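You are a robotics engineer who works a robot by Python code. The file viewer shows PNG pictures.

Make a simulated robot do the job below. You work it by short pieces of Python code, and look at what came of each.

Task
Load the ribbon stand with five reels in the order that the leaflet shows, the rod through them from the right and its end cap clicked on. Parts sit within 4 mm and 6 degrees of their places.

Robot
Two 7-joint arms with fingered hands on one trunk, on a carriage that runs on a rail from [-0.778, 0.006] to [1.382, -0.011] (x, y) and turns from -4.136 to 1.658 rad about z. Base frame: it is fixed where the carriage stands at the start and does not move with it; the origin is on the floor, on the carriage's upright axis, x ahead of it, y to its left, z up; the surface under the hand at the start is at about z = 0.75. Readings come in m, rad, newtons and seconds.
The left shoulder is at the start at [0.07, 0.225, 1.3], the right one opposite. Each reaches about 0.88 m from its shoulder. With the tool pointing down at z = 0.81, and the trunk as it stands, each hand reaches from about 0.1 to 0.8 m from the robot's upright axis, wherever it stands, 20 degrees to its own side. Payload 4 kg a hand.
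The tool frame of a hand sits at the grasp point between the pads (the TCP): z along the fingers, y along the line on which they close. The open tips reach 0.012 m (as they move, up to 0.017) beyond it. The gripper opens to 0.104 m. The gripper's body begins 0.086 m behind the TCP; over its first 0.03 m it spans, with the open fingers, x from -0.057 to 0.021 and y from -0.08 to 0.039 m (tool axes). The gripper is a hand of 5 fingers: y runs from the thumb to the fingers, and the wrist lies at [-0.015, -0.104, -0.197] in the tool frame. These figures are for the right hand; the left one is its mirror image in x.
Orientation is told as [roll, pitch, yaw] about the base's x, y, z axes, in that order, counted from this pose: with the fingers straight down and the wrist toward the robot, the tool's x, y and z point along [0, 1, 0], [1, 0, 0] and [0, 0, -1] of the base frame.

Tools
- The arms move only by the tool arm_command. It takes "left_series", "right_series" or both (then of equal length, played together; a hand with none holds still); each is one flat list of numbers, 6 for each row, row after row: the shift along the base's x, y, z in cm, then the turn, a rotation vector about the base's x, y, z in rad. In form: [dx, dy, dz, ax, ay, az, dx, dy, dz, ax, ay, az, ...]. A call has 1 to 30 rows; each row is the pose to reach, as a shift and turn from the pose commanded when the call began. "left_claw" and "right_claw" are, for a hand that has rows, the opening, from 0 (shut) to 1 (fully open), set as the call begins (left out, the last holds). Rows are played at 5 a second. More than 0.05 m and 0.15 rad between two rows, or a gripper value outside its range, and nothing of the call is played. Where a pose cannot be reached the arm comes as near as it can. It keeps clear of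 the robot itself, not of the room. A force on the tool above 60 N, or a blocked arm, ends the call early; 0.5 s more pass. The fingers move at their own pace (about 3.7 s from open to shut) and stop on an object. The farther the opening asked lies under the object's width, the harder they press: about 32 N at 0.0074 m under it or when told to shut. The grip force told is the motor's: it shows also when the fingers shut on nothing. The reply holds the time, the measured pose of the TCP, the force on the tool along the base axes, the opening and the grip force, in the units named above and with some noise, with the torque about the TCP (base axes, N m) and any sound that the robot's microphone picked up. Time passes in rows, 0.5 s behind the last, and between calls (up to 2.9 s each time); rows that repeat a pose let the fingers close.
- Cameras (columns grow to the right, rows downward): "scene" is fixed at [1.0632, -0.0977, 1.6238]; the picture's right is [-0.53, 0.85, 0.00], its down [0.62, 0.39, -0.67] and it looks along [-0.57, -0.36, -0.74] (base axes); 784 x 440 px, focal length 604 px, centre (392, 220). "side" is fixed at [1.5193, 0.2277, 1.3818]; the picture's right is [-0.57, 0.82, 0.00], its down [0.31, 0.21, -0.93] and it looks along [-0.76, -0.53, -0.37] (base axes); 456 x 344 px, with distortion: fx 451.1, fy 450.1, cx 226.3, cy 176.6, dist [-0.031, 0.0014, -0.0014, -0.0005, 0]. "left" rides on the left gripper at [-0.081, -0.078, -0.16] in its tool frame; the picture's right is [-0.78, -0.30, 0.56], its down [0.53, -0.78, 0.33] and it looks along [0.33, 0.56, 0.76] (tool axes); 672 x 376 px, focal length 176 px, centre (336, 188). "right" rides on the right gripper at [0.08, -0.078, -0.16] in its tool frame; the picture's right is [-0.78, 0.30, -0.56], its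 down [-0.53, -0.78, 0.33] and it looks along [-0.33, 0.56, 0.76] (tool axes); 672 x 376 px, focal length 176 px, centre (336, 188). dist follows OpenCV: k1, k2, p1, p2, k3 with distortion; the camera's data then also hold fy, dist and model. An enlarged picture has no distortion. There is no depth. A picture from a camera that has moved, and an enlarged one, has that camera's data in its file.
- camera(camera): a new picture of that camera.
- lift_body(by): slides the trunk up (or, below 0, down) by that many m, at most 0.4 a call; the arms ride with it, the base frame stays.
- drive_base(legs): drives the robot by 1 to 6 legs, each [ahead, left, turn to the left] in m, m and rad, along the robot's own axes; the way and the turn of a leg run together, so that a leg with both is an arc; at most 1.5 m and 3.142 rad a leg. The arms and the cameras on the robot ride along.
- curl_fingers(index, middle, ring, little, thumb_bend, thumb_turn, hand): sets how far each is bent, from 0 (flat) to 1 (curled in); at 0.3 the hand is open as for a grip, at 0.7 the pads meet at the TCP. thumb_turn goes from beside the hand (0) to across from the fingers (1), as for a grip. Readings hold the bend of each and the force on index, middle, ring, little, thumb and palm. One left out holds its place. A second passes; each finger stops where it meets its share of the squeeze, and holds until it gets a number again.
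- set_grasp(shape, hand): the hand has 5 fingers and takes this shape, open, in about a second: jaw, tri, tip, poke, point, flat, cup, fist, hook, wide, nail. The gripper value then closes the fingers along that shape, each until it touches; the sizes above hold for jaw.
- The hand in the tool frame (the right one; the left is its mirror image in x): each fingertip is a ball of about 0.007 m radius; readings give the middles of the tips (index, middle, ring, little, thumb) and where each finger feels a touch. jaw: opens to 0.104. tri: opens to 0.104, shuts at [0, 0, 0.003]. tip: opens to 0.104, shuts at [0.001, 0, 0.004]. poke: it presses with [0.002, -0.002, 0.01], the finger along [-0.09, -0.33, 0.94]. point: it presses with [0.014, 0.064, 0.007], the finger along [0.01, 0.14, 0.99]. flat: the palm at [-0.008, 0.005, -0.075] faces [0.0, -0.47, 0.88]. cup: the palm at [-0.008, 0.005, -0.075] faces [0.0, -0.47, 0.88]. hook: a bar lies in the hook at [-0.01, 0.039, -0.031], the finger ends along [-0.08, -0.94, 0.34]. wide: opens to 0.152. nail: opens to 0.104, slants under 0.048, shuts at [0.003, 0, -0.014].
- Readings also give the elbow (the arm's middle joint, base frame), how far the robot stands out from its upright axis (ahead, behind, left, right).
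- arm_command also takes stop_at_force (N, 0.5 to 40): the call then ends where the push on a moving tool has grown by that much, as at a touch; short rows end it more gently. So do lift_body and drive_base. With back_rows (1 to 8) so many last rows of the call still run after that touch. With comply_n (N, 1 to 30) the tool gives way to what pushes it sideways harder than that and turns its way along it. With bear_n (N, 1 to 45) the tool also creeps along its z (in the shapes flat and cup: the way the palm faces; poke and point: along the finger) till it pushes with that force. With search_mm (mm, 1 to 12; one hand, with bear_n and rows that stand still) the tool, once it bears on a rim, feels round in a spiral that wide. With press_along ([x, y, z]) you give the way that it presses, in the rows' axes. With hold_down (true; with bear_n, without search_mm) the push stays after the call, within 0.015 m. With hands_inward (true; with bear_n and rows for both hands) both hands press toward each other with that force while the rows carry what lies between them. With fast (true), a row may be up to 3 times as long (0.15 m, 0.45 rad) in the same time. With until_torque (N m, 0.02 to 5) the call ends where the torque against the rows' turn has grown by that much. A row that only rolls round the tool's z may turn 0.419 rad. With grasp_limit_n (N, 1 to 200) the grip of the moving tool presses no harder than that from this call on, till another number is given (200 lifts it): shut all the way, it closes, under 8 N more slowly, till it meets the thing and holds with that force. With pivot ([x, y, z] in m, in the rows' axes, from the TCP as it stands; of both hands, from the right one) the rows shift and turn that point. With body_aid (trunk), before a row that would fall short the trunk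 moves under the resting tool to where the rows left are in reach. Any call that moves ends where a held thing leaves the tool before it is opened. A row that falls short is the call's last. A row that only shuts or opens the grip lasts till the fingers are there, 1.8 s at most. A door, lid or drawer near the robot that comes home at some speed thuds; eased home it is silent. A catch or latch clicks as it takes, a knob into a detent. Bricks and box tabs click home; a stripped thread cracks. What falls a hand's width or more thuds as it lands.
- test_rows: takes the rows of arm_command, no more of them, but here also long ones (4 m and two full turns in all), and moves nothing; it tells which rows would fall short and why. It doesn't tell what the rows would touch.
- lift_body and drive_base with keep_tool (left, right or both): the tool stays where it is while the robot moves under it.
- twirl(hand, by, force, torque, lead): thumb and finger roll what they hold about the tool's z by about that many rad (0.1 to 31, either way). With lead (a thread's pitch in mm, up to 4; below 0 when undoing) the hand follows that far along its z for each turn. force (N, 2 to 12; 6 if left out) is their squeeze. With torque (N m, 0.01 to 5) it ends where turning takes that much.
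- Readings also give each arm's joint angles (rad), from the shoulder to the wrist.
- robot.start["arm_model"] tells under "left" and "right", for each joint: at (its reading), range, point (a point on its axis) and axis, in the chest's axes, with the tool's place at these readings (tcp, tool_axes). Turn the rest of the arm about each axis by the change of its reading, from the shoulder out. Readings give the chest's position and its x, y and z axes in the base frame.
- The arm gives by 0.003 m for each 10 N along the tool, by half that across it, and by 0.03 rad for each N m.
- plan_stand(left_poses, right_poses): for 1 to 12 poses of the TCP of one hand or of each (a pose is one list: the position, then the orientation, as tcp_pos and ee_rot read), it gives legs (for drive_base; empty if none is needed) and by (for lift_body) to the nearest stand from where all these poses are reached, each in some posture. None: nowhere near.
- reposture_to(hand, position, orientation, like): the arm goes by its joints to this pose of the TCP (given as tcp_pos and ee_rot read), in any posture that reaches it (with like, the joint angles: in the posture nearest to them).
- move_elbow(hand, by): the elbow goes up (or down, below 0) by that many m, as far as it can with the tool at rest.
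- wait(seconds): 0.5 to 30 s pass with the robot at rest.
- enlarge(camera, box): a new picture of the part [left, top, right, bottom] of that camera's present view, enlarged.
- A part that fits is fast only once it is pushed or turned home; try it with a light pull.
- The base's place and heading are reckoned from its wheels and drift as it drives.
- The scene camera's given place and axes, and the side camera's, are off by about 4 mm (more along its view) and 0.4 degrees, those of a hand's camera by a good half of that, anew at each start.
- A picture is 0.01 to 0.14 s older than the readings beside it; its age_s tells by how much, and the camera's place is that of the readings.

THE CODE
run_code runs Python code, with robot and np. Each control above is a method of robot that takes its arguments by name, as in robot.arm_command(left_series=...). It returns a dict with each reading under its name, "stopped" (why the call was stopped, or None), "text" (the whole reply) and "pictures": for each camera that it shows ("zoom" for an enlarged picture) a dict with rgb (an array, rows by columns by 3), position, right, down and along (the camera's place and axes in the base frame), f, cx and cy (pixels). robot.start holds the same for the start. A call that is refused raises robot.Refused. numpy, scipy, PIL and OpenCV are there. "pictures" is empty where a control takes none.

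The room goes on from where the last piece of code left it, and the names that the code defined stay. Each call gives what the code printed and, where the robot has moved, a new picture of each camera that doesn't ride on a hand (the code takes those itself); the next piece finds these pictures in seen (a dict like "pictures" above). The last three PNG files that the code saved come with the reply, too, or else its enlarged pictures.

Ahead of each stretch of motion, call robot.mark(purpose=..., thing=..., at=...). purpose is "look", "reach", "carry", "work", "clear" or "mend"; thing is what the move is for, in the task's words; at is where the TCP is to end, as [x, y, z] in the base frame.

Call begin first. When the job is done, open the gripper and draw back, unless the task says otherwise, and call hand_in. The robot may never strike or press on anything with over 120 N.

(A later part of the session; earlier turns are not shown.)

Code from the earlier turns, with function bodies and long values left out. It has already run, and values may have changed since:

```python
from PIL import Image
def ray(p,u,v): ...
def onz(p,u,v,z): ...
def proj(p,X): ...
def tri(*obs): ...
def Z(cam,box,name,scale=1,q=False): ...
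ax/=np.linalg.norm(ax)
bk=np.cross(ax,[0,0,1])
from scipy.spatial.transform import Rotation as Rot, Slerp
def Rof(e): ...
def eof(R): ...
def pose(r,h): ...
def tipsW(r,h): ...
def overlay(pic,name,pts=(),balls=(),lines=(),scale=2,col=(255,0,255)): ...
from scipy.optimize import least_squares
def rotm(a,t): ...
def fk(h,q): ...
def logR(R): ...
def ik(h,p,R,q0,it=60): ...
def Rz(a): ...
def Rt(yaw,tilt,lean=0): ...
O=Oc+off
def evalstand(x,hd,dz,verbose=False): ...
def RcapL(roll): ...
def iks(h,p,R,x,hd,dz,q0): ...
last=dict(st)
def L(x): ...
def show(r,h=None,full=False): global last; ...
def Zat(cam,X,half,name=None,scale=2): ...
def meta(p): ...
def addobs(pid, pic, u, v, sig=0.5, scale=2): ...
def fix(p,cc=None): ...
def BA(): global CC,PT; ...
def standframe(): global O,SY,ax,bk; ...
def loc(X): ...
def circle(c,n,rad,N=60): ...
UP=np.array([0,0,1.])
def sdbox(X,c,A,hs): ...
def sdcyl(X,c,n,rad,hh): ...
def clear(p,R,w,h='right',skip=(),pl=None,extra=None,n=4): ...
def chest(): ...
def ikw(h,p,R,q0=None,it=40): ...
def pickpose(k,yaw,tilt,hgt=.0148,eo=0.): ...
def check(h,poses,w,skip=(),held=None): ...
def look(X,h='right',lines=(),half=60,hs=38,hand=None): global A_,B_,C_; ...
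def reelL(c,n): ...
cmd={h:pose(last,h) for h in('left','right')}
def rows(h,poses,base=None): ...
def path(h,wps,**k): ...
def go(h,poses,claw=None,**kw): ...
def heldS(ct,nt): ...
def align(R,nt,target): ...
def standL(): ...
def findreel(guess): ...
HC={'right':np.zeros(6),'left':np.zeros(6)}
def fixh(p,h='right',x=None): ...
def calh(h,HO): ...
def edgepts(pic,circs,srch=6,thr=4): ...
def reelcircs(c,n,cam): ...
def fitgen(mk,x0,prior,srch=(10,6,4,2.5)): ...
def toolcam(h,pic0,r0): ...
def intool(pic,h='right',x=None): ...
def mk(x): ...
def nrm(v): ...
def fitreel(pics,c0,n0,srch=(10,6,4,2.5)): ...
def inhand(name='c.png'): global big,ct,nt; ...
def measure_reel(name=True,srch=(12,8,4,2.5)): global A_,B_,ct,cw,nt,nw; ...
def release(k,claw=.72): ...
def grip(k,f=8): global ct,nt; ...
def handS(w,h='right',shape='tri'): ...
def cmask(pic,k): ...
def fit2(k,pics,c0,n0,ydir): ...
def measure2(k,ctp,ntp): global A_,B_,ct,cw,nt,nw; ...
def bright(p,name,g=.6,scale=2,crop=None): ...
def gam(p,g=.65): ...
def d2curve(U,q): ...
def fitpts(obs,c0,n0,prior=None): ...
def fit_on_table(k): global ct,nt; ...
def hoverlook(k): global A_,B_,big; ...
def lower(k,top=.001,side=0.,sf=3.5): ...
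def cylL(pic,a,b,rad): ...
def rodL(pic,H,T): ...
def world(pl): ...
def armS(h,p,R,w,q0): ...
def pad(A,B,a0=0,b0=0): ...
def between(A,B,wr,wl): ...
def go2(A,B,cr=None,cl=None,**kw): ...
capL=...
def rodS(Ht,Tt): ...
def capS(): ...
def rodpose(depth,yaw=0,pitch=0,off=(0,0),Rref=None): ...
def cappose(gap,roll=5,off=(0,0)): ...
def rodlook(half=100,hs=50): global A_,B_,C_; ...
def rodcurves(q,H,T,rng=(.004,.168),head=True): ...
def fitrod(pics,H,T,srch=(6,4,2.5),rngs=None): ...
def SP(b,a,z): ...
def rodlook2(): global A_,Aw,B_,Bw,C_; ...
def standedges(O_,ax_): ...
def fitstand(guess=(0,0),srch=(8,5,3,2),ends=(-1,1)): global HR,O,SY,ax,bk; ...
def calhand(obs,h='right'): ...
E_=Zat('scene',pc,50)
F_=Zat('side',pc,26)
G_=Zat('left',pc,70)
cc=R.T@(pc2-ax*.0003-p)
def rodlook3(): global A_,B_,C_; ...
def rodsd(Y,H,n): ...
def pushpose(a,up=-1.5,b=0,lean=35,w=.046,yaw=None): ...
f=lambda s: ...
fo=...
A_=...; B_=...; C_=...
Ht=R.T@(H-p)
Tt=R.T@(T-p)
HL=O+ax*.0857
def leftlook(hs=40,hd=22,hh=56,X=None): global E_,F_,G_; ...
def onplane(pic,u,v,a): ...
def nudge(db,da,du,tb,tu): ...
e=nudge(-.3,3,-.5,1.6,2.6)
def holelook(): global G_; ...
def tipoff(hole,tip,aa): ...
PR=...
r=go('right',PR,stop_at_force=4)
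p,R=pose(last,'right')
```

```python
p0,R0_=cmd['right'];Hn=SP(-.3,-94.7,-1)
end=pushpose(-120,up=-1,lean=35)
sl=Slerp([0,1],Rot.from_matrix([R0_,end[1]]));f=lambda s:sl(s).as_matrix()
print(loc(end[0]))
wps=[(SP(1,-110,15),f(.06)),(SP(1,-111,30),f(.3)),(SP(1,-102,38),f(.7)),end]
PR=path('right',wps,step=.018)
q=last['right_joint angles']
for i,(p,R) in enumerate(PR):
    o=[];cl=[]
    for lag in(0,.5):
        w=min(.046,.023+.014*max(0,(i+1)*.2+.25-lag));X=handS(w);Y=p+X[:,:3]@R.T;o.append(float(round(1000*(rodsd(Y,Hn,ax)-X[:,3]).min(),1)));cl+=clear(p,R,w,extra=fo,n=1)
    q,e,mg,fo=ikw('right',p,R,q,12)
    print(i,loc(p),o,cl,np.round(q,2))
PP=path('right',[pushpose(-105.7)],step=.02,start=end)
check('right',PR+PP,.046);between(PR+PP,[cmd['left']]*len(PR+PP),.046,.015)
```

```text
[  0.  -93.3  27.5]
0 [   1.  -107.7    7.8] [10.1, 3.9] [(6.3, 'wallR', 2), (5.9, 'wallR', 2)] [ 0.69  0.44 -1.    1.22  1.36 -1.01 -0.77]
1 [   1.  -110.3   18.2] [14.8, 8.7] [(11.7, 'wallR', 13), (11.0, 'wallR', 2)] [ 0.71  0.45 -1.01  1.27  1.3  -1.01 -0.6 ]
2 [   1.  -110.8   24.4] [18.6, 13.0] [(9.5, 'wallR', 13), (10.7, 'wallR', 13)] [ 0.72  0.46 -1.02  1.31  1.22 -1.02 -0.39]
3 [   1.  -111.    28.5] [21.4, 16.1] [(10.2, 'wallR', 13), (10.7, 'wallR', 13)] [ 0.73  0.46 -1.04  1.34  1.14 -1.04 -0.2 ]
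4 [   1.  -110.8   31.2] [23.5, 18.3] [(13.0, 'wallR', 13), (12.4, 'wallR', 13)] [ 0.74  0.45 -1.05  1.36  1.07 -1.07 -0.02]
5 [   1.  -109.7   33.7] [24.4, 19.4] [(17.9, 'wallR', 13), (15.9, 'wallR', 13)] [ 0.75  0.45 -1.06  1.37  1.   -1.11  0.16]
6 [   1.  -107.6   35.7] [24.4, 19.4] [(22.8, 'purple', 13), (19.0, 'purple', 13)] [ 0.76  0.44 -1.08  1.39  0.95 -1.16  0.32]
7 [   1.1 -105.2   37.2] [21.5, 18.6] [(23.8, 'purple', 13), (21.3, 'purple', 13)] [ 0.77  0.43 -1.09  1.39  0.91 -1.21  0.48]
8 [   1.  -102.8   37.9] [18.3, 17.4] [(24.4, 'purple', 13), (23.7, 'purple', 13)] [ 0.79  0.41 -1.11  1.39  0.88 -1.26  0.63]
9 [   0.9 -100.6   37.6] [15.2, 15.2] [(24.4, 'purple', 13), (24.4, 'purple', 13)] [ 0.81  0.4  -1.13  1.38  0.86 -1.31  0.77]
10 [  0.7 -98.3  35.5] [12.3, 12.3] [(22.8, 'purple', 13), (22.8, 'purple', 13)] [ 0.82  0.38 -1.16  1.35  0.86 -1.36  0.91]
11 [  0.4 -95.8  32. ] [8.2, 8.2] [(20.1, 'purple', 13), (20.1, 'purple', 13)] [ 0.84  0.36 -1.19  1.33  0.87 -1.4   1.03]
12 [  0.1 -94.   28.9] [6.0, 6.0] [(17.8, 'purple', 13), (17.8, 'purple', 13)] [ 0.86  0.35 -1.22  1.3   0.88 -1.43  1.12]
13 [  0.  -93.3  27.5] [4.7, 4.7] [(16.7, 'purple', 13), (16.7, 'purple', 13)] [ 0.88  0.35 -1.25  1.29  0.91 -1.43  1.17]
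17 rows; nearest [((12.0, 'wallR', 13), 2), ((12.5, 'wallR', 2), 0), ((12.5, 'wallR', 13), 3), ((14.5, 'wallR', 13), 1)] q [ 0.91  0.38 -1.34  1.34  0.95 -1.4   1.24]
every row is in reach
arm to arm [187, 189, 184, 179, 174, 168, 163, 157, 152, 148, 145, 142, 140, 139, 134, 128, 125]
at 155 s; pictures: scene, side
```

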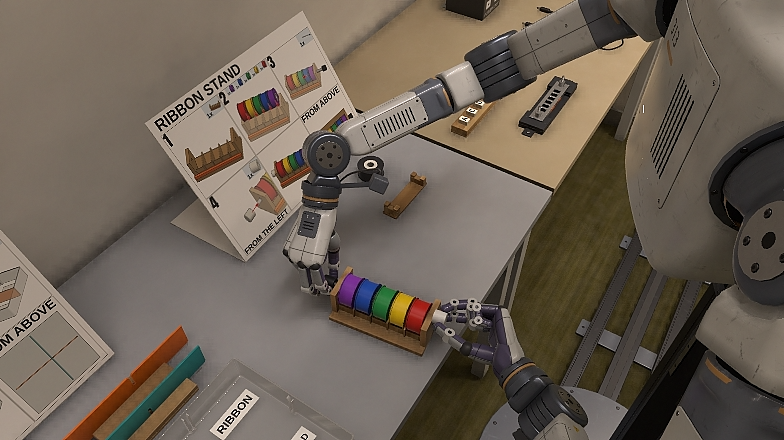

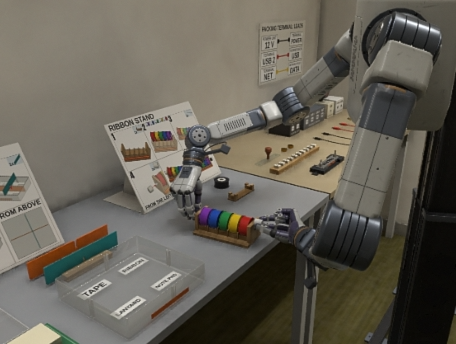

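```python
robot.mark(purpose='clear',thing='rod',at=L(cmd['right'][0]))
r=go('right',[cmd['right']],claw=.3)
robot.mark(purpose='reach',thing='rod',at=L(PR[-1][0]))
r=go('right',PR,claw=.72,grasp_limit_n=200)
print([loc(x) for x in tipsW(last,'right')],r['left_force'],r['left_grip_force'])
def headlook(Hn):
    global A_,B_,C_
    A_=Zat('scene',SP(0,-100,5),50);B_=Zat('side',SP(0,-100,5),27);C_=Zat('right',SP(0,-100,0),60)
    tb=[(x,.007) for x in tipsW(last,'right')[[0,1,4]]]
    overlay(fix(A_),'a.png',lines=rodL(fix(A_),Hn,Hn+ax*.188)+standL()[:1],balls=tb);overlay(fix(B_),'b.png',lines=rodL(fix(B_),Hn,Hn+ax*.188)+standL()[:1],balls=tb);bright(C_,'c.png',.7)
headlook(Hn)
```

```text
t 156.6 stopped None ['left_touch: [[-0.0064, 0.0082, 0.0046], [0.0069, 0.009, 0.0045], -, -, [-0.0002, -0.0121, 0.0033]]']
  right {'tcp_pos': [0.605, -0.5172, 0.7919], 'ee_rot': [0.158, 0.003, 0.133], 'force': [0.6, -0.1, -0.3], 'mean force': [0.12, -0.53, 0.61], 'moment': [0.0, 0.0, -0.02], 'width': 0.0315, 'grip_force': 0.1, 'bend': [0.57, 0.58, 0.97, 0.98, 0.57, 1.0], 'finger forces': [0.0, 0.0, 0.1, 0.1, 0.1, 0.0], 'fingertips': [[0.0083, 0.0228, 0.0043], [-0.009, 0.0226, 0.0037], [-0.0249, -0.0068, -0.0577], [-0.0365, -0.0081, -0.064], [0.0002, -0.0239, 0.003]], 'joint angles': [0.686, 0.421, -0.997, 1.183, 1.393, -1.007, -0.853]}
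  lag mm [-0.2 -1.7 -2.2] rad [0.0045 0.001  0.0052]
t 159.9 stopped None ['left_touch: [[-0.0059, 0.0083, 0.004], [0.0061, 0.0087, 0.0052], -, -, [0.0009, -0.0101, 0.0043]]']
  right {'tcp_pos': [0.6015, -0.5043, 0.8209], 'ee_rot': [-0.002, 0.613, -1.437], 'force': [-0.2, 0.7, -0.2], 'moment': [0.03, 0.0, 0.0], 'width': 0.0741, 'grip_force': 0.0, 'bend': [0.41, 0.41, 0.95, 0.96, 0.42, 0.99], 'finger forces': [0.0, 0.1, 0.1, 0.0, 0.1, 0.1], 'fingertips': [[0.0093, 0.0448, 0.004], [-0.0091, 0.0442, 0.0043], [-0.0253, -0.0072, -0.0562], [-0.0359, -0.0084, -0.0622], [0.0002, -0.0461, 0.003]], 'joint angles': [0.749, 0.288, -1.016, 1.278, 0.731, -1.527, 1.063]}
  lag mm [-1.  -0.1 -0.4] rad [ 0.0019  0.0019 -0.0007]
[array([   8.2, -127.6,   -1.9]), array([ -10.2, -126.9,   -1.8]), array([ -26.3, -119.7,   77.3]), array([ -36.9, -122.1,   82.9]), array([ -0.8, -53.8,  51.2])] [-0.2, 0.5, 0.1] 9.1
at 160 s; pictures: scene, side, a.png, b.png, c.png
```

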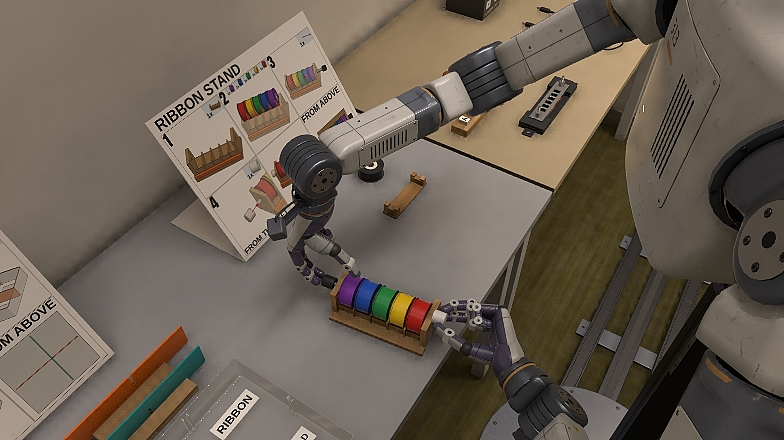

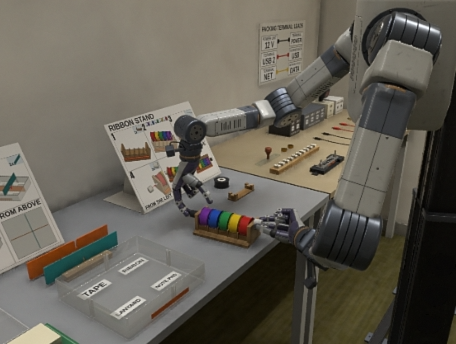

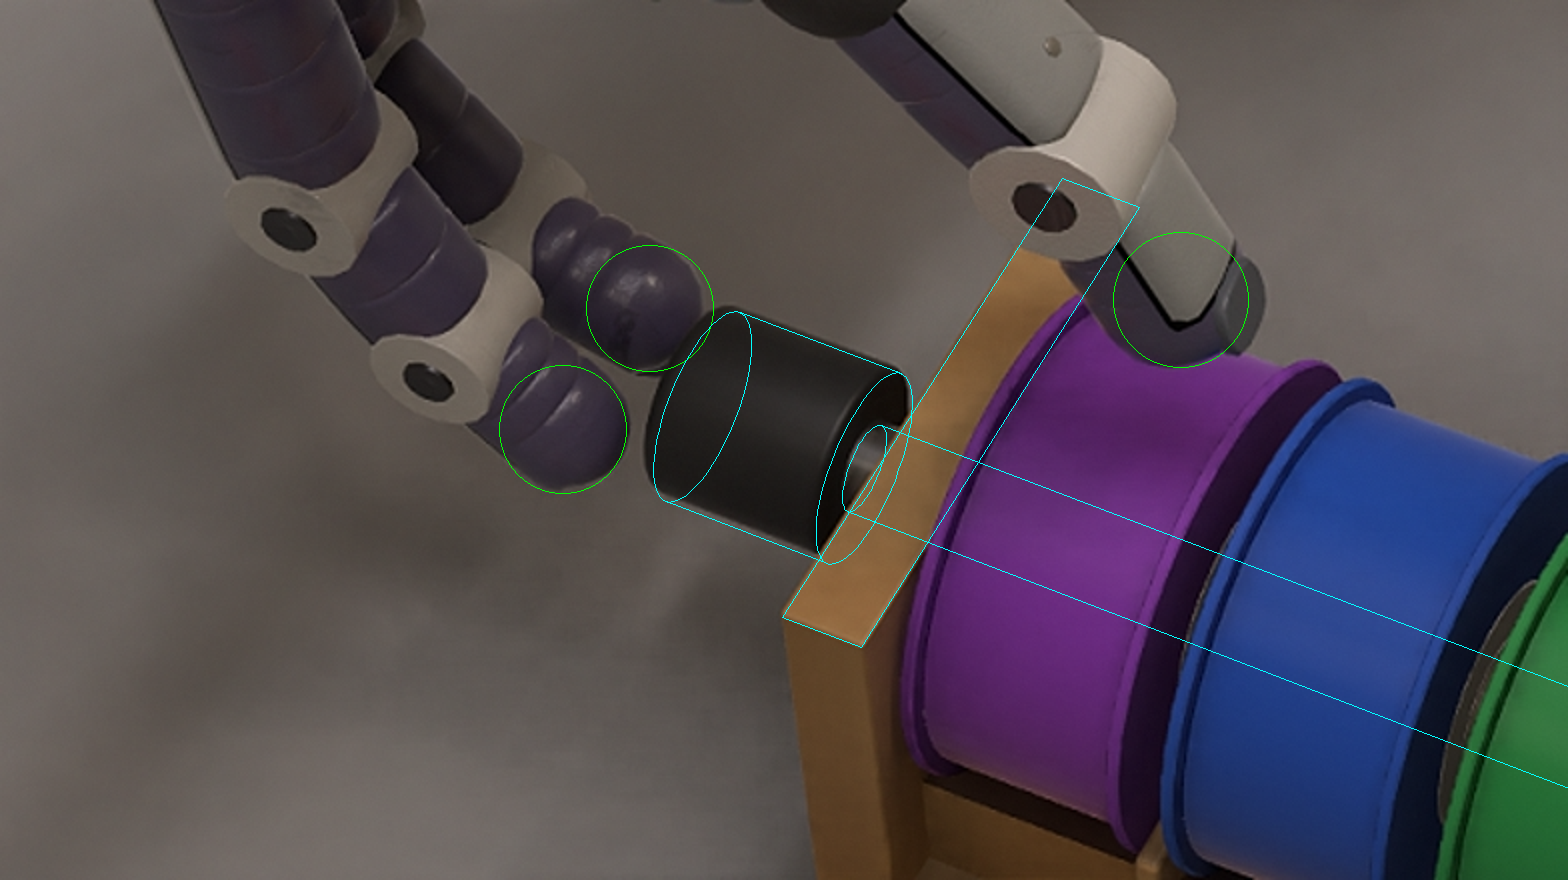

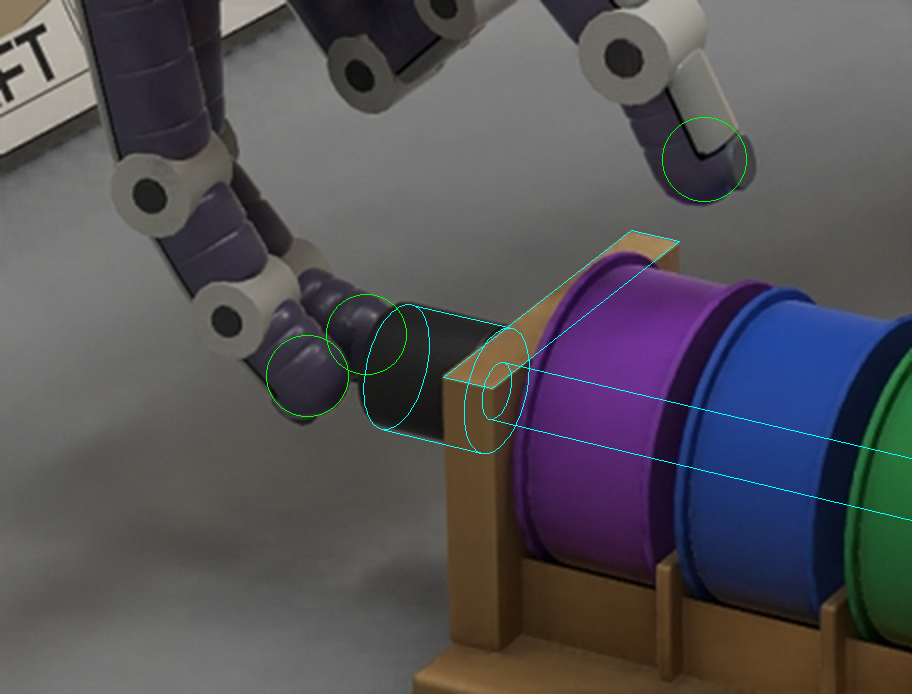

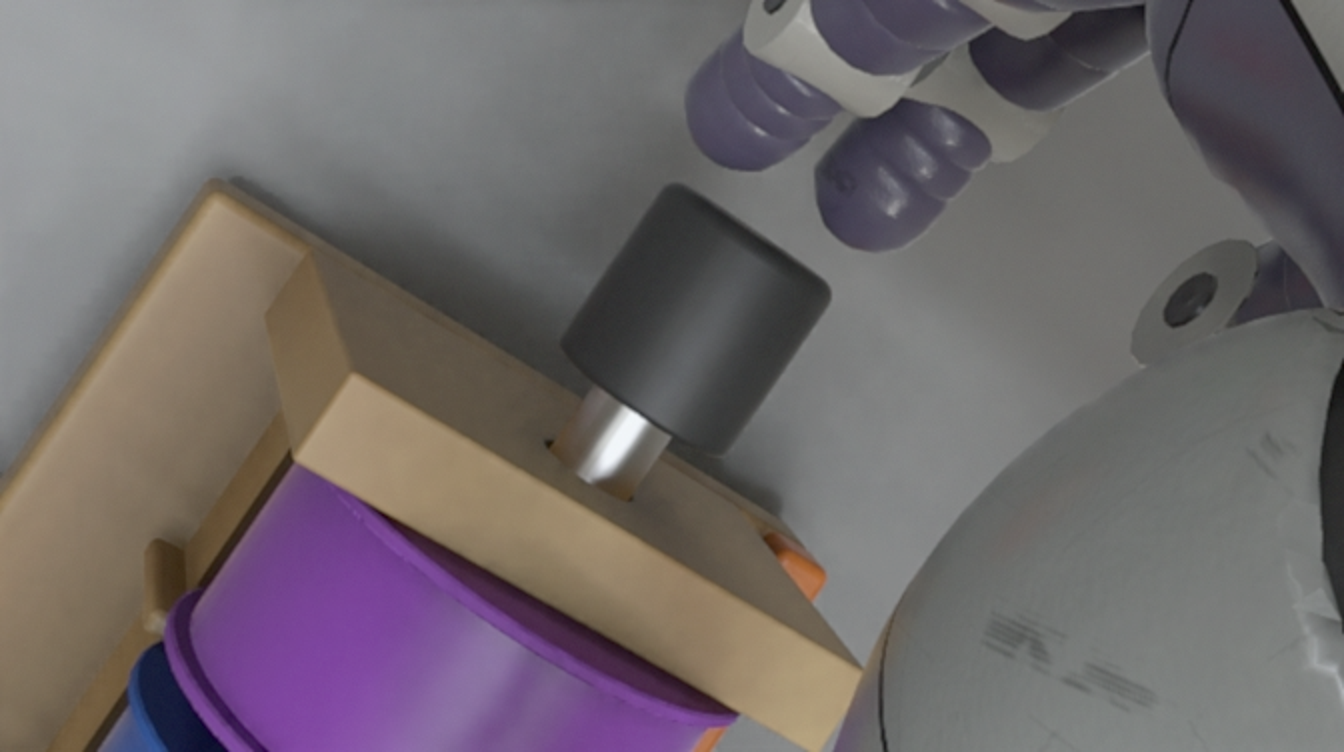

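```python
PR=path('right',[pushpose(-103.8,up=-.7,b=.7)],step=.003)
robot.mark(purpose='work',thing='rod',at=L(PR[-1][0]))
r=go('right',PR,stop_at_force=4)
print([loc(x) for x in tipsW(last,'right')],r['left_force'],r['left_grip_force'])
Hn=SP(-.3,-85.7,-1);headlook(Hn)
```

```text
t 161.7 stopped None ['left_touch: [[-0.0064, 0.0081, 0.0032], [0.0067, 0.0085, 0.0035], -, -, [0.0005, -0.0114, 0.003]]', 'right_touch: [[0.009, 0.0408, 0.0078], [-0.0076, 0.0401, 0.0061], -, -, -]']
  right {'tcp_pos': [0.6004, -0.491, 0.8216], 'ee_rot': [-0.002, 0.613, -1.433], 'force': [-0.8, -1.8, 0.1], 'moment': [0.0, 0.02, 0.0], 'width': 0.0751, 'grip_force': 0.0, 'bend': [0.4, 0.41, 0.95, 0.96, 0.42, 0.99], 'finger forces': [1.0, 0.8, 0.0, 0.0, 0.1, 0.1], 'fingertips': [[0.0089, 0.0449, 0.004], [-0.0094, 0.0452, 0.0041], [-0.0253, -0.0072, -0.0562], [-0.0359, -0.0084, -0.0622], [0.0002, -0.0461, 0.003]], 'touch': [[0.009, 0.0408, 0.0078], [-0.0076, 0.0401, 0.0061], None, None, None], 'joint angles': [0.724, 0.3, -1.021, 1.34, 0.719, -1.546, 1.1]}
  lag mm [-0.6 -3.   0. ] rad [0.0019 0.0019 0.0033]
[array([   8.6, -114.3,   -1.3]), array([  -9.7, -114.5,   -1.5]), array([ -25.5, -106.4,   78. ]), array([ -36. , -108.9,   83.6]), array([ -0.2, -40.5,  51.9])] [-0.1, 1.1, -0.3] 9.6
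at 162 s; pictures: scene, side, a.png, b.png, c.png
```

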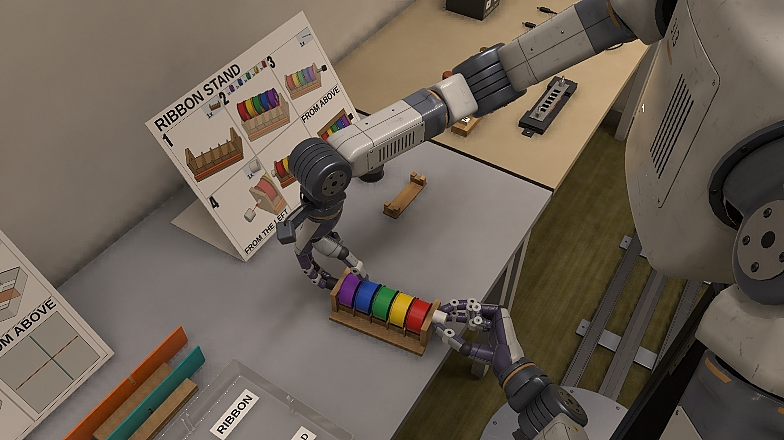

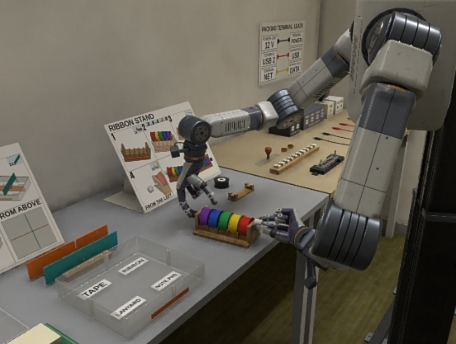

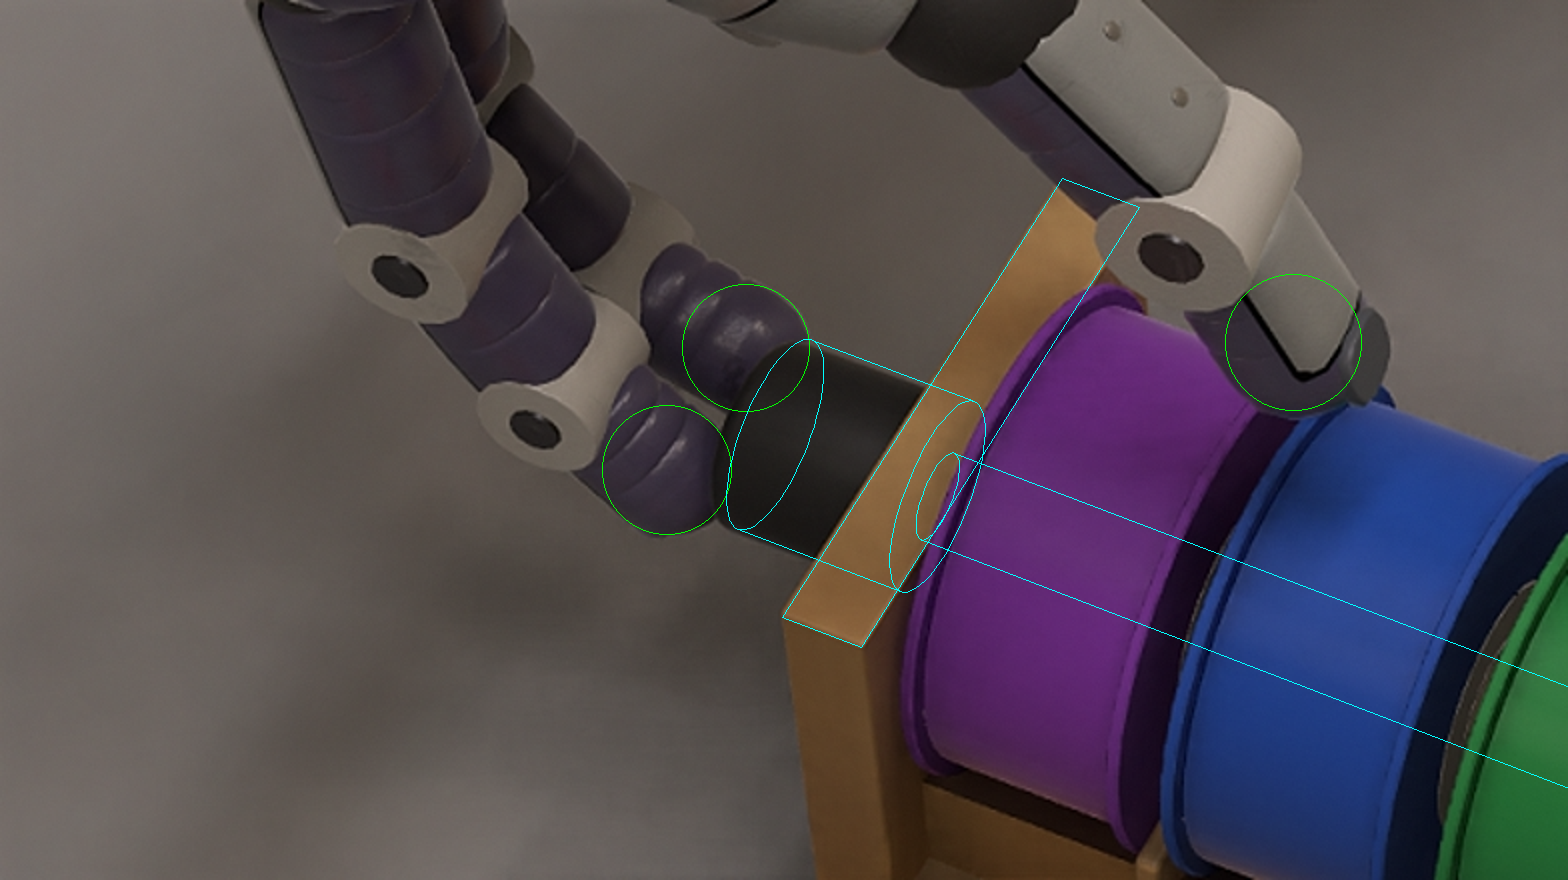

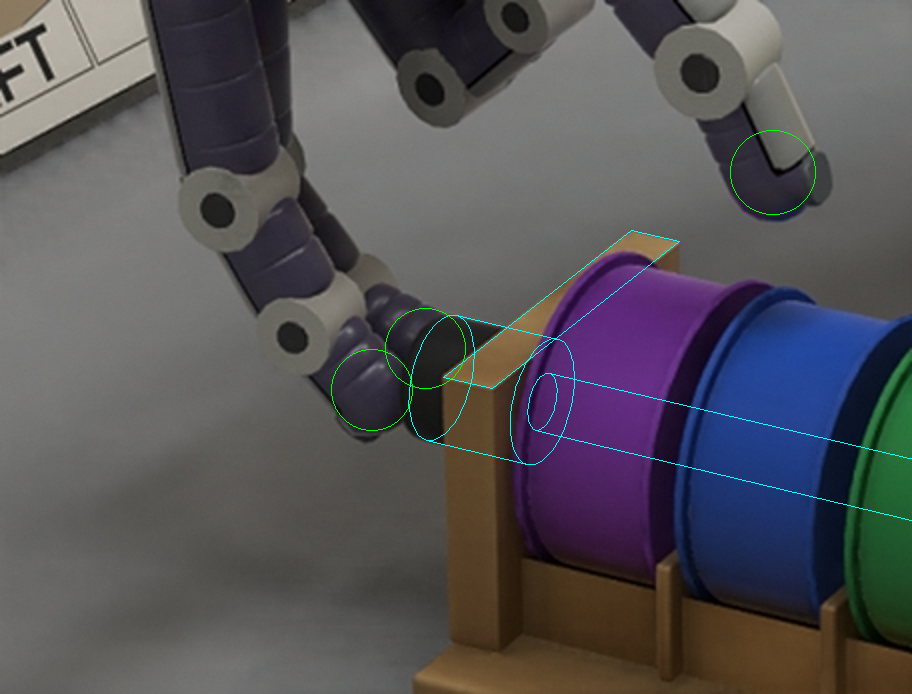

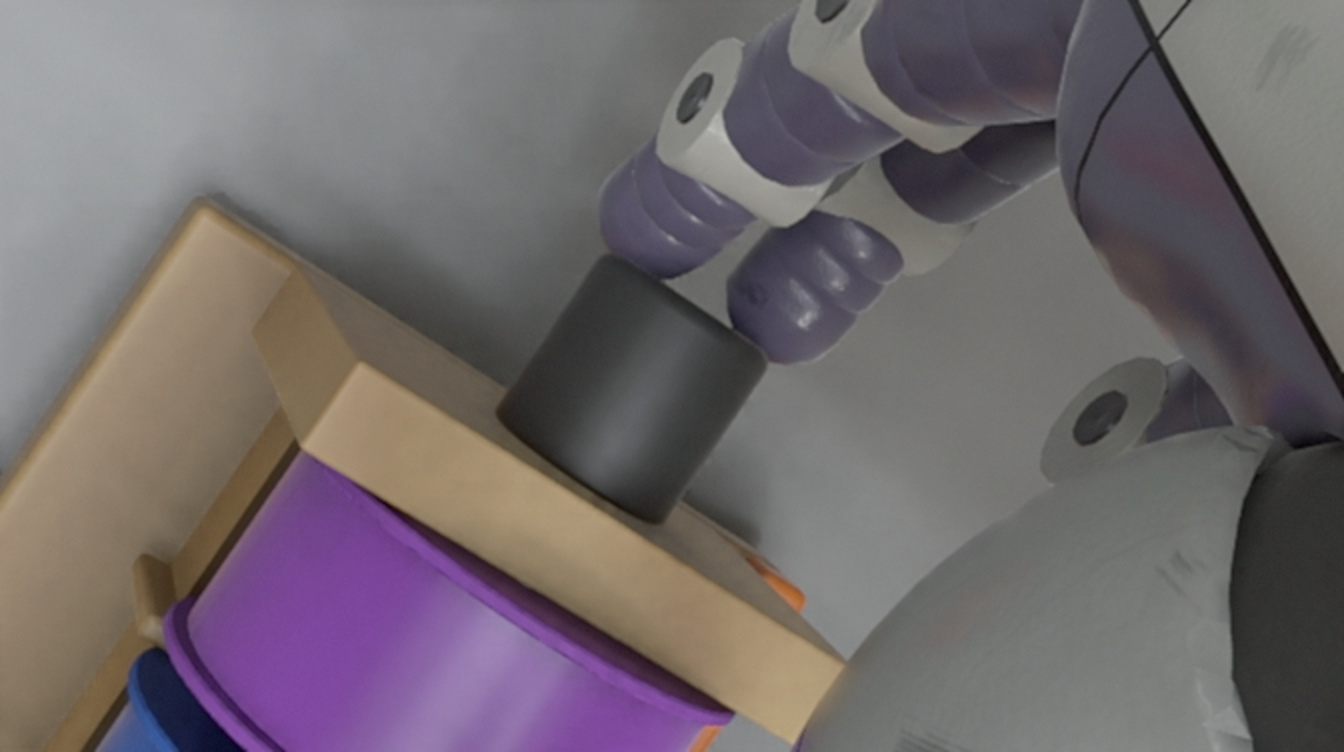

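```python
xh=calhand([(C_,SP(32,-85.7,18),np.array([361,361])),(C_,SP(32,-76.3,18),np.array([301,446]))])
Cf=fixh(C_,'right',xh)
leftlook()
overlay(Cf,'a.png',lines=rodL(Cf,Hn,Hn+ax*.188)[4:8]+standL()[:1])
```

```text
handcam [ 0.002   0.0008  0.0061 -0.0015 -0.0029 -0.0057] [-0.5  0.4  0.6 -0.4  0.6 -0.2  0.4  0.2  0.4 -0.1]
cap [-0.1 96.6 17.1] [-0.  -0.1]
at 162 s; pictures: b.png, c.png, a.png
```

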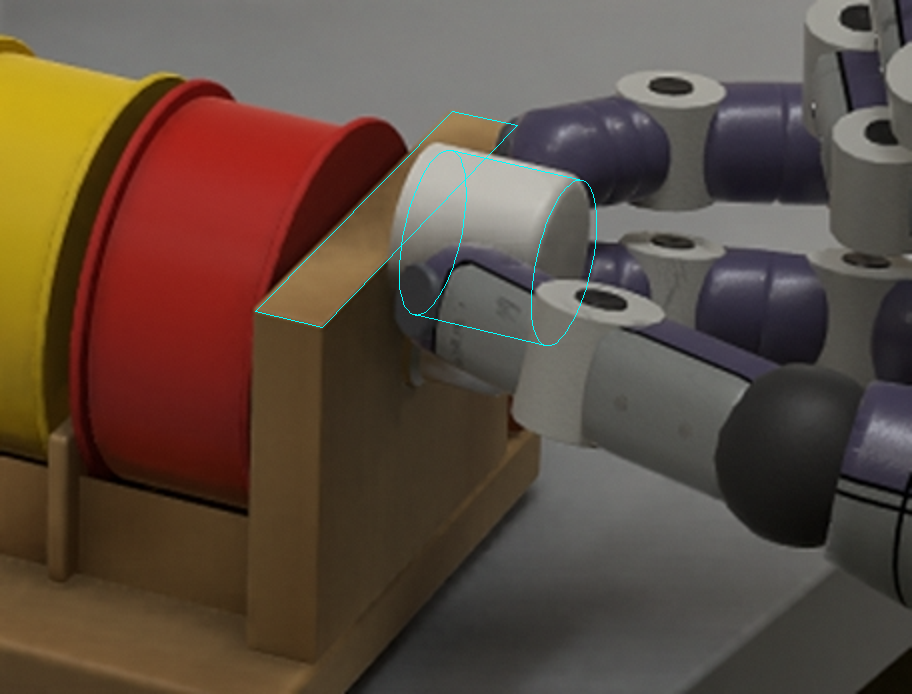

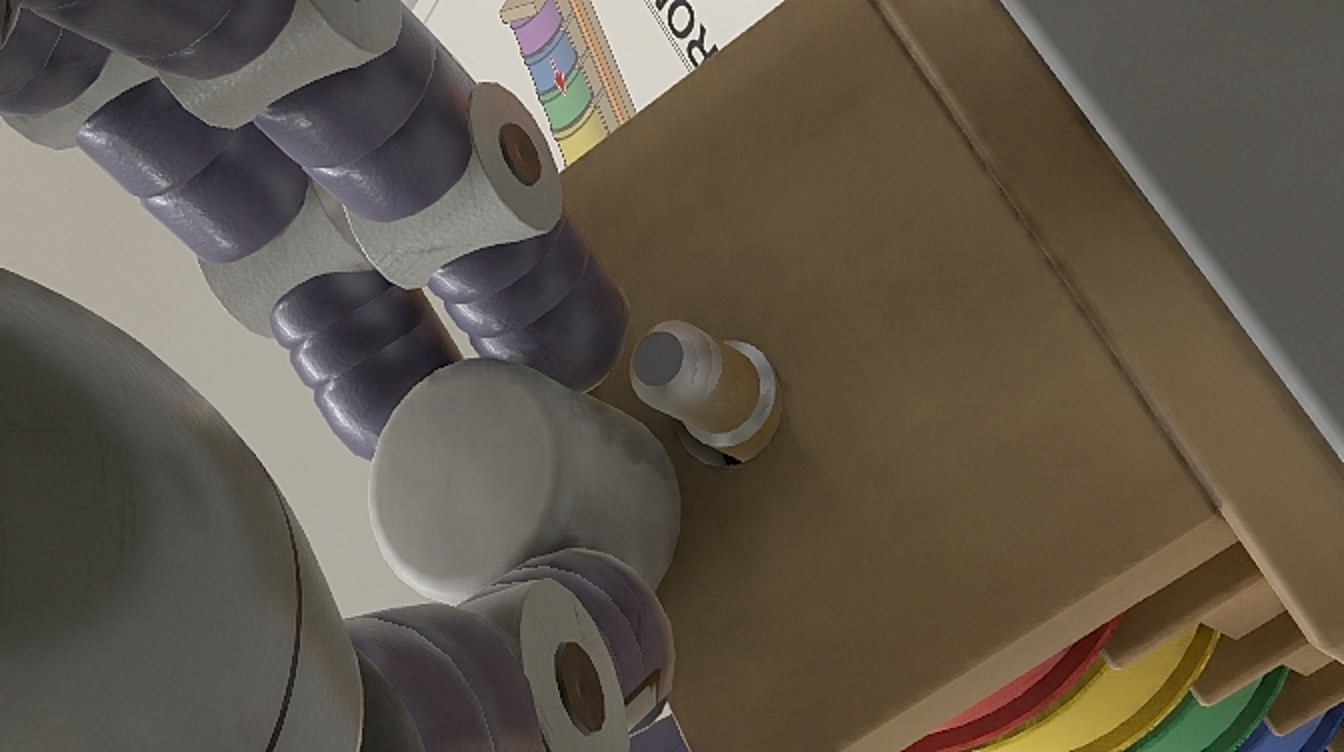

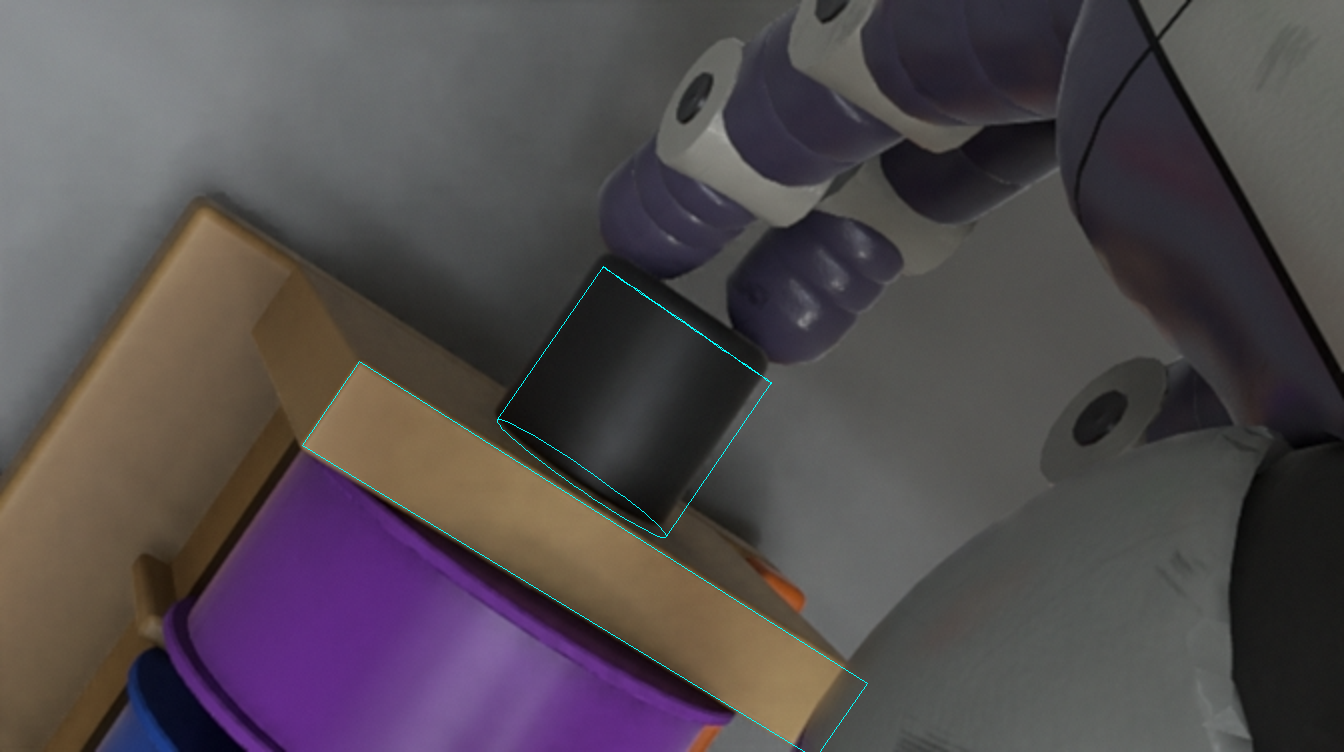

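```python
p,R=pose(last,'left');cc=cc+R.T@(-ax*.0009)
PL=path('left',[cappose(.014,5,(0,.0165)),cappose(.0215,5,(0,.008)),cappose(.02,5,(0,-.001))],step=.008,astep=.02)
for a in PL:
    X=np.vstack([handS(.016,'left'),capS()]);Y=a[0]+X[:,:3]@a[1].T
    print(loc(a[0]+a[1]@cc),round(1000*(sdcyl(Y,SP(0,93,-1),ax,.004,.009)-X[:,3]).min(),1))
ok,c=check('left',PL,.016,held=capS())
robot.mark(purpose='carry',thing='end cap',at=L(PL[-1][0]))
r=go('left',PL)
print(r['right_force'],r['right_finger forces'])
leftlook(X=O+ax*.105)
```

```text
[ 0.  97.6 17.5] 2.7
[  0.  103.3  17.2] 3.4
[ -0.  110.   16.2] 2.4
[ -0.  115.   11.9] 3.5
[ -0.  116.5   5.5] 5.0
[  0.  115.7   0.9] 6.1
[ -0. 115.  -1.] 7.1
7 rows; nearest [((2.1, 'wallL', 23), 0), ((7.8, 'wallL', 23), 1), ((14.5, 'wallL', 23), 2), ((19.5, 'wallL', 23), 3)] q [ 0.25  0.6  -1.7   1.57 -1.98 -0.79  0.78]
every row is in reach
t 163.6 stopped None ['left_touch: [[-0.0055, 0.0078, 0.0037], [0.0068, 0.0091, 0.004], -, -, [0.0001, -0.0118, 0.003]]', 'right_touch: [[0.009, 0.0402, 0.0067], [-0.0079, 0.0392, 0.0074], -, -, -]']
  left {'tcp_pos': [0.5748, -0.2904, 0.7918], 'ee_rot': [1.564, 0.087, -3.008], 'force': [0.1, -0.7, 0.9], 'moment': [0.01, 0.01, -0.02], 'width': 0.0158, 'grip_force': 9.0, 'bend': [0.67, 0.65, 1.0, 1.0, 0.63, 1.0], 'finger forces': [5.0, 3.4, 0.0, 0.0, 7.2, 0.1], 'fingertips': [[-0.0076, 0.0119, 0.0035], [0.0093, 0.0137, 0.0038], [0.0248, -0.0038, -0.0664], [0.0372, -0.0047, -0.071], [-0.0003, -0.0161, 0.003]], 'touch': [[-0.0055, 0.0078, 0.0037], [0.0068, 0.0091, 0.004], None, None, [0.0001, -0.0118, 0.003]], 'joint angles': [0.267, 0.595, -1.714, 1.567, -1.965, -0.803, 0.777]}
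  lag mm [-0.2 -1.1 -0.3] rad [ 0.0017  0.0005 -0.0009]
[0.2, -1.8, 0.2] [1.2, 1.4, 0.0, 0.0, 0.0, 0.0]
cap [ -0.4 114.   -1.3] [-0.  -0.1]
at 164 s; pictures: scene, side, a.png, b.png, c.png
```

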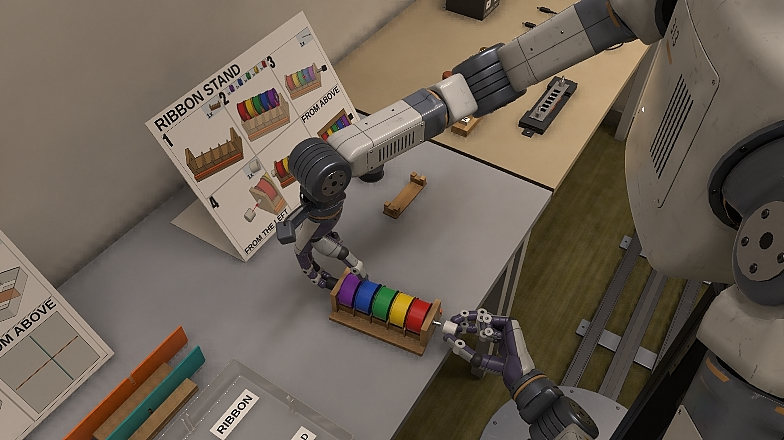

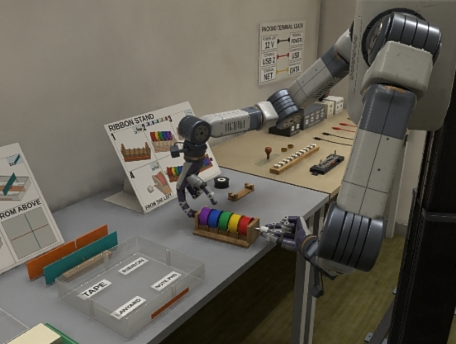

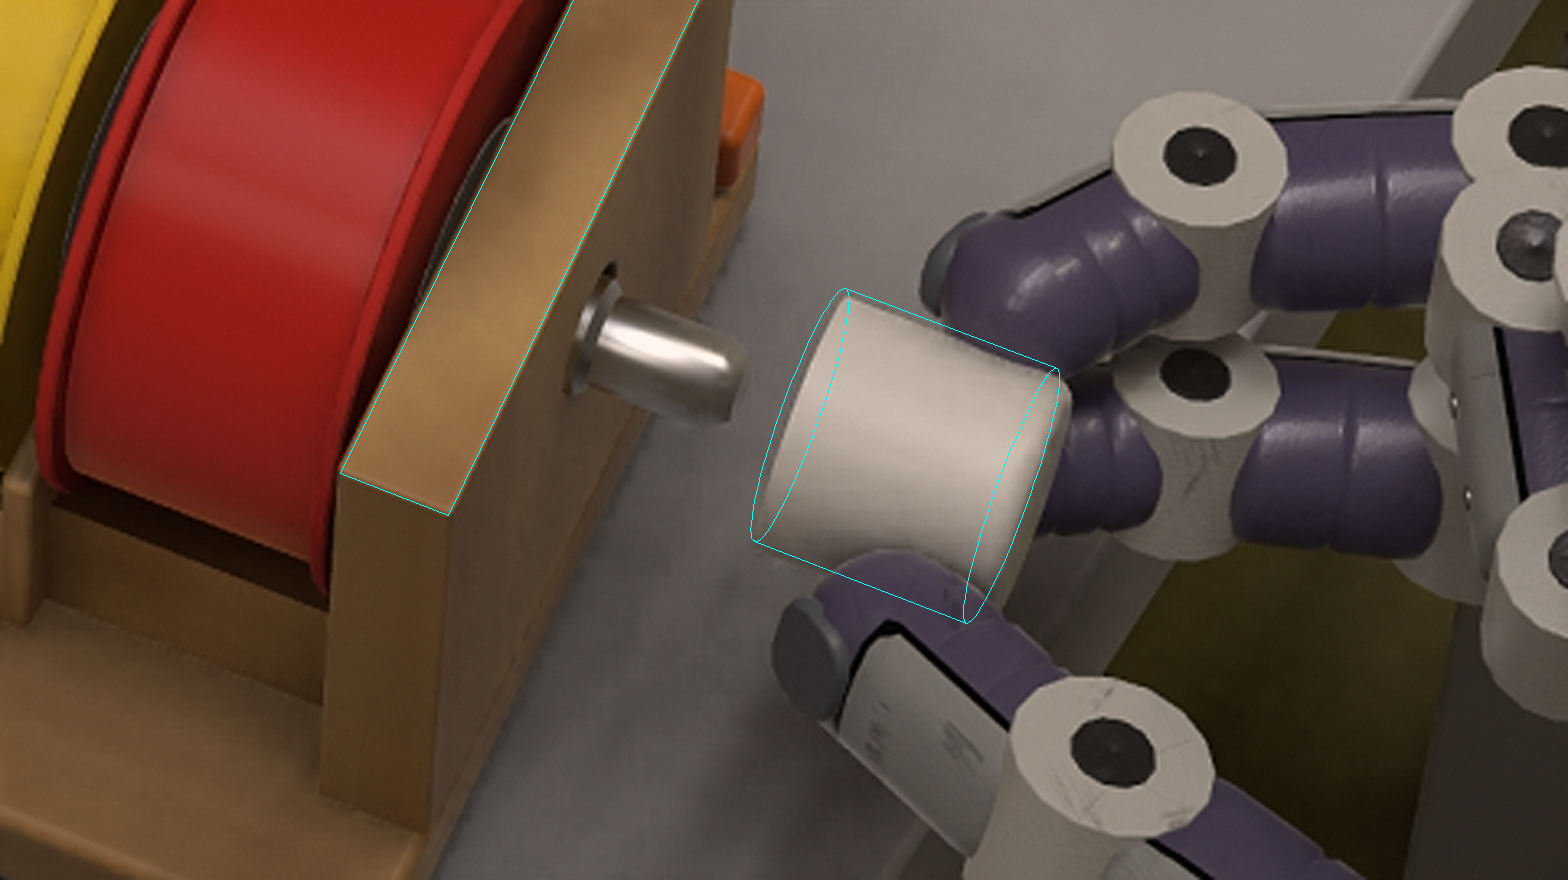

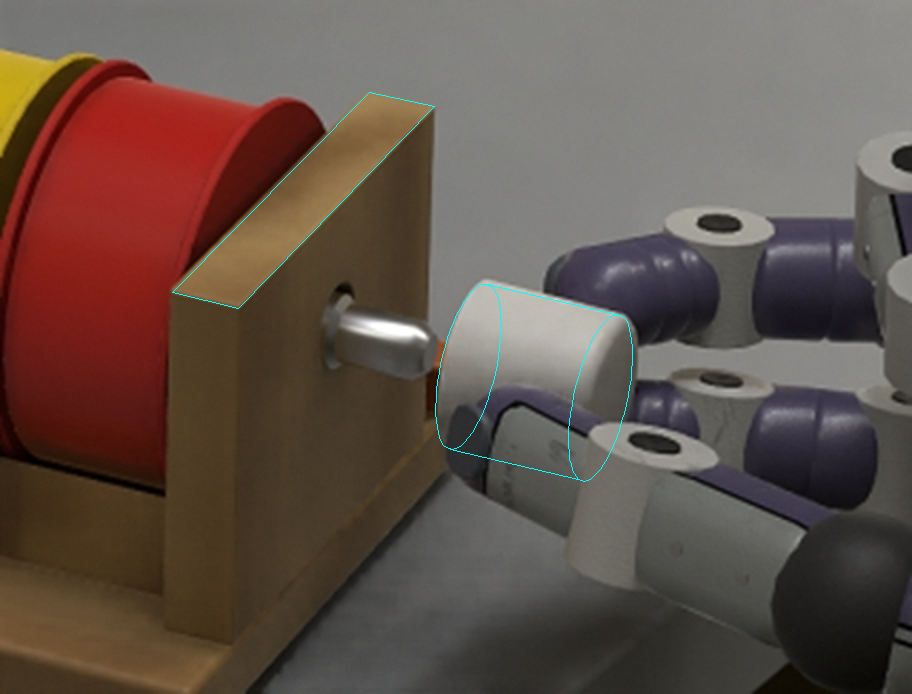

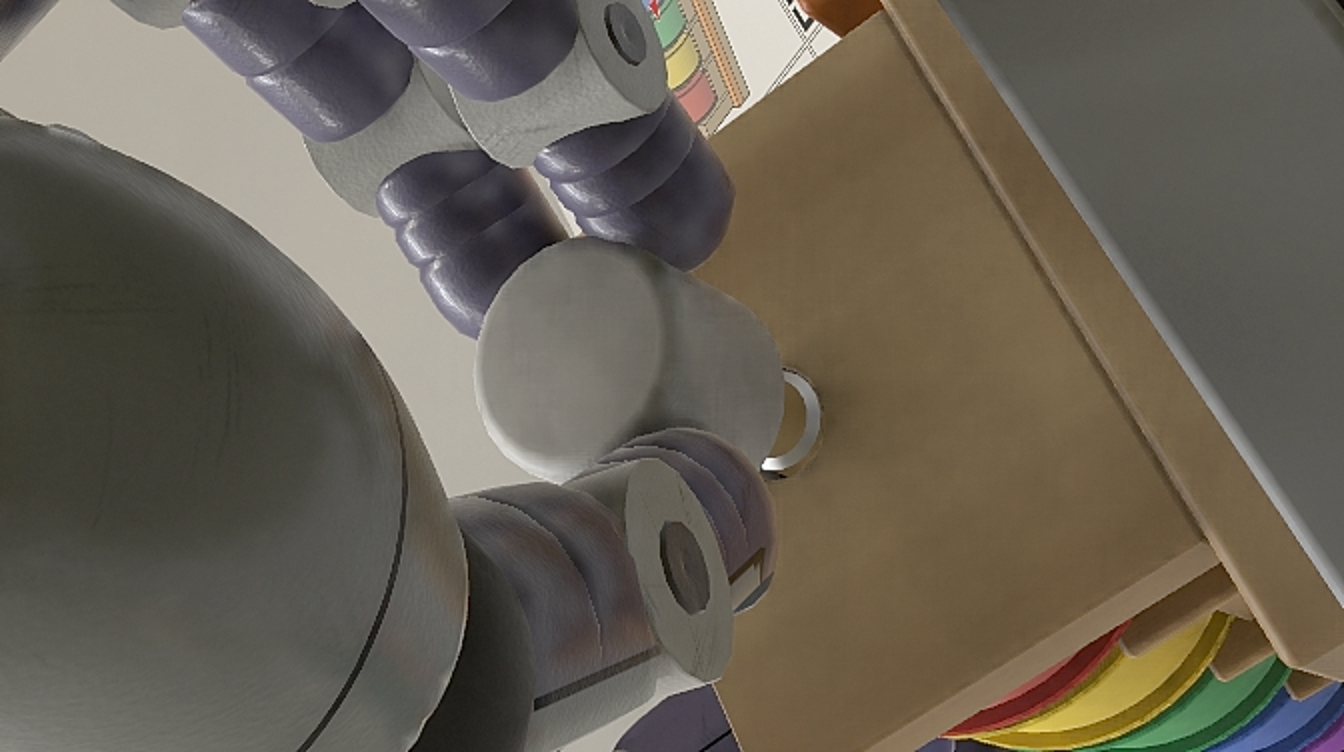

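```python
xl=HC['left']
Ef,Ff=fix(E_),fix(F_)
def sil(pic,u,v,c,n):
    o,d=ray(pic,u/2,v/2);m=nrm(np.cross(d,n));return abs((c-o)@m)
tp=[(Ef,622,297),(Ef,726,336),(Ef,590,384),(Ef,694,423),(Ff,352,306),(Ff,415,320),(Ff,338,361),(Ff,405,378)]
s=least_squares(lambda x:[1000*sil(q,u,v,SP(x[0],95,x[1]),ax)-x[2] for q,u,v in tp],[0,-1,4]);print('tip',s.x,np.round(s.fun,2));tipo=s.x[:2]
print(loc(tri((Ef,738/2,390/2),(Ff,432/2,354/2))[0]))
xl=calhand([(G_,HL+ (-UP*.006*.82+bk*.006*.57),np.array([824,425]))],'left');Gf=fixh(G_,'left',xl)
cp=[(Ef,851,295),(Ef,940,331),(Ef,1055,378),(Ef,760,550),(Ef,815,573),(Ff,487,279),(Ff,550,294),(Ff,620,311)]
fc=lambda x:(SP(x[0],105.5,x[1]),nrm(-ax+bk*x[2]+UP*x[3]))
s=least_squares(lambda x:[1000*sil(q,u,v,*fc(x))-x[4] for q,u,v in cp]+[x[2]*3,x[3]*3,(x[4]-11)*.5],[0,-1,0,0,11]);print('cap',s.x,np.round(s.fun,2))
m,nn=fc(s.x);pcn=m-nn*.0095
for q,nm in((Ef,'a.png'),(Ff,'b.png'),(Gf,'c.png')):
    overlay(q,nm,lines=capL(q,pcn,nn)+cylL(q,SP(tipo[0],88,tipo[1]),SP(tipo[0],101,tipo[1]),.004)+[circle(HL,ax,.006)])
```

```text
tip [ 0.1064 -0.4498  3.7888] [-0.01  0.03  0.04 -0.02 -0.07  0.04 -0.07  0.05]
[-0.1 99.4 -0.6]
handcam [-0.0006 -0.0007  0.0002  0.0019 -0.0014  0.0001] [-0.1 -0.1 -0.4 -0.5  0.2  0.4 -0.3  0. ]
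cap [ 1.166   0.3699 -0.0296 -0.0068 11.0318] [ 0.02  0.01 -0.03 -0.01  0.02 -0.03  0.01  0.02 -0.09 -0.02  0.02]
at 164 s; pictures: a.png, b.png, c.png
```

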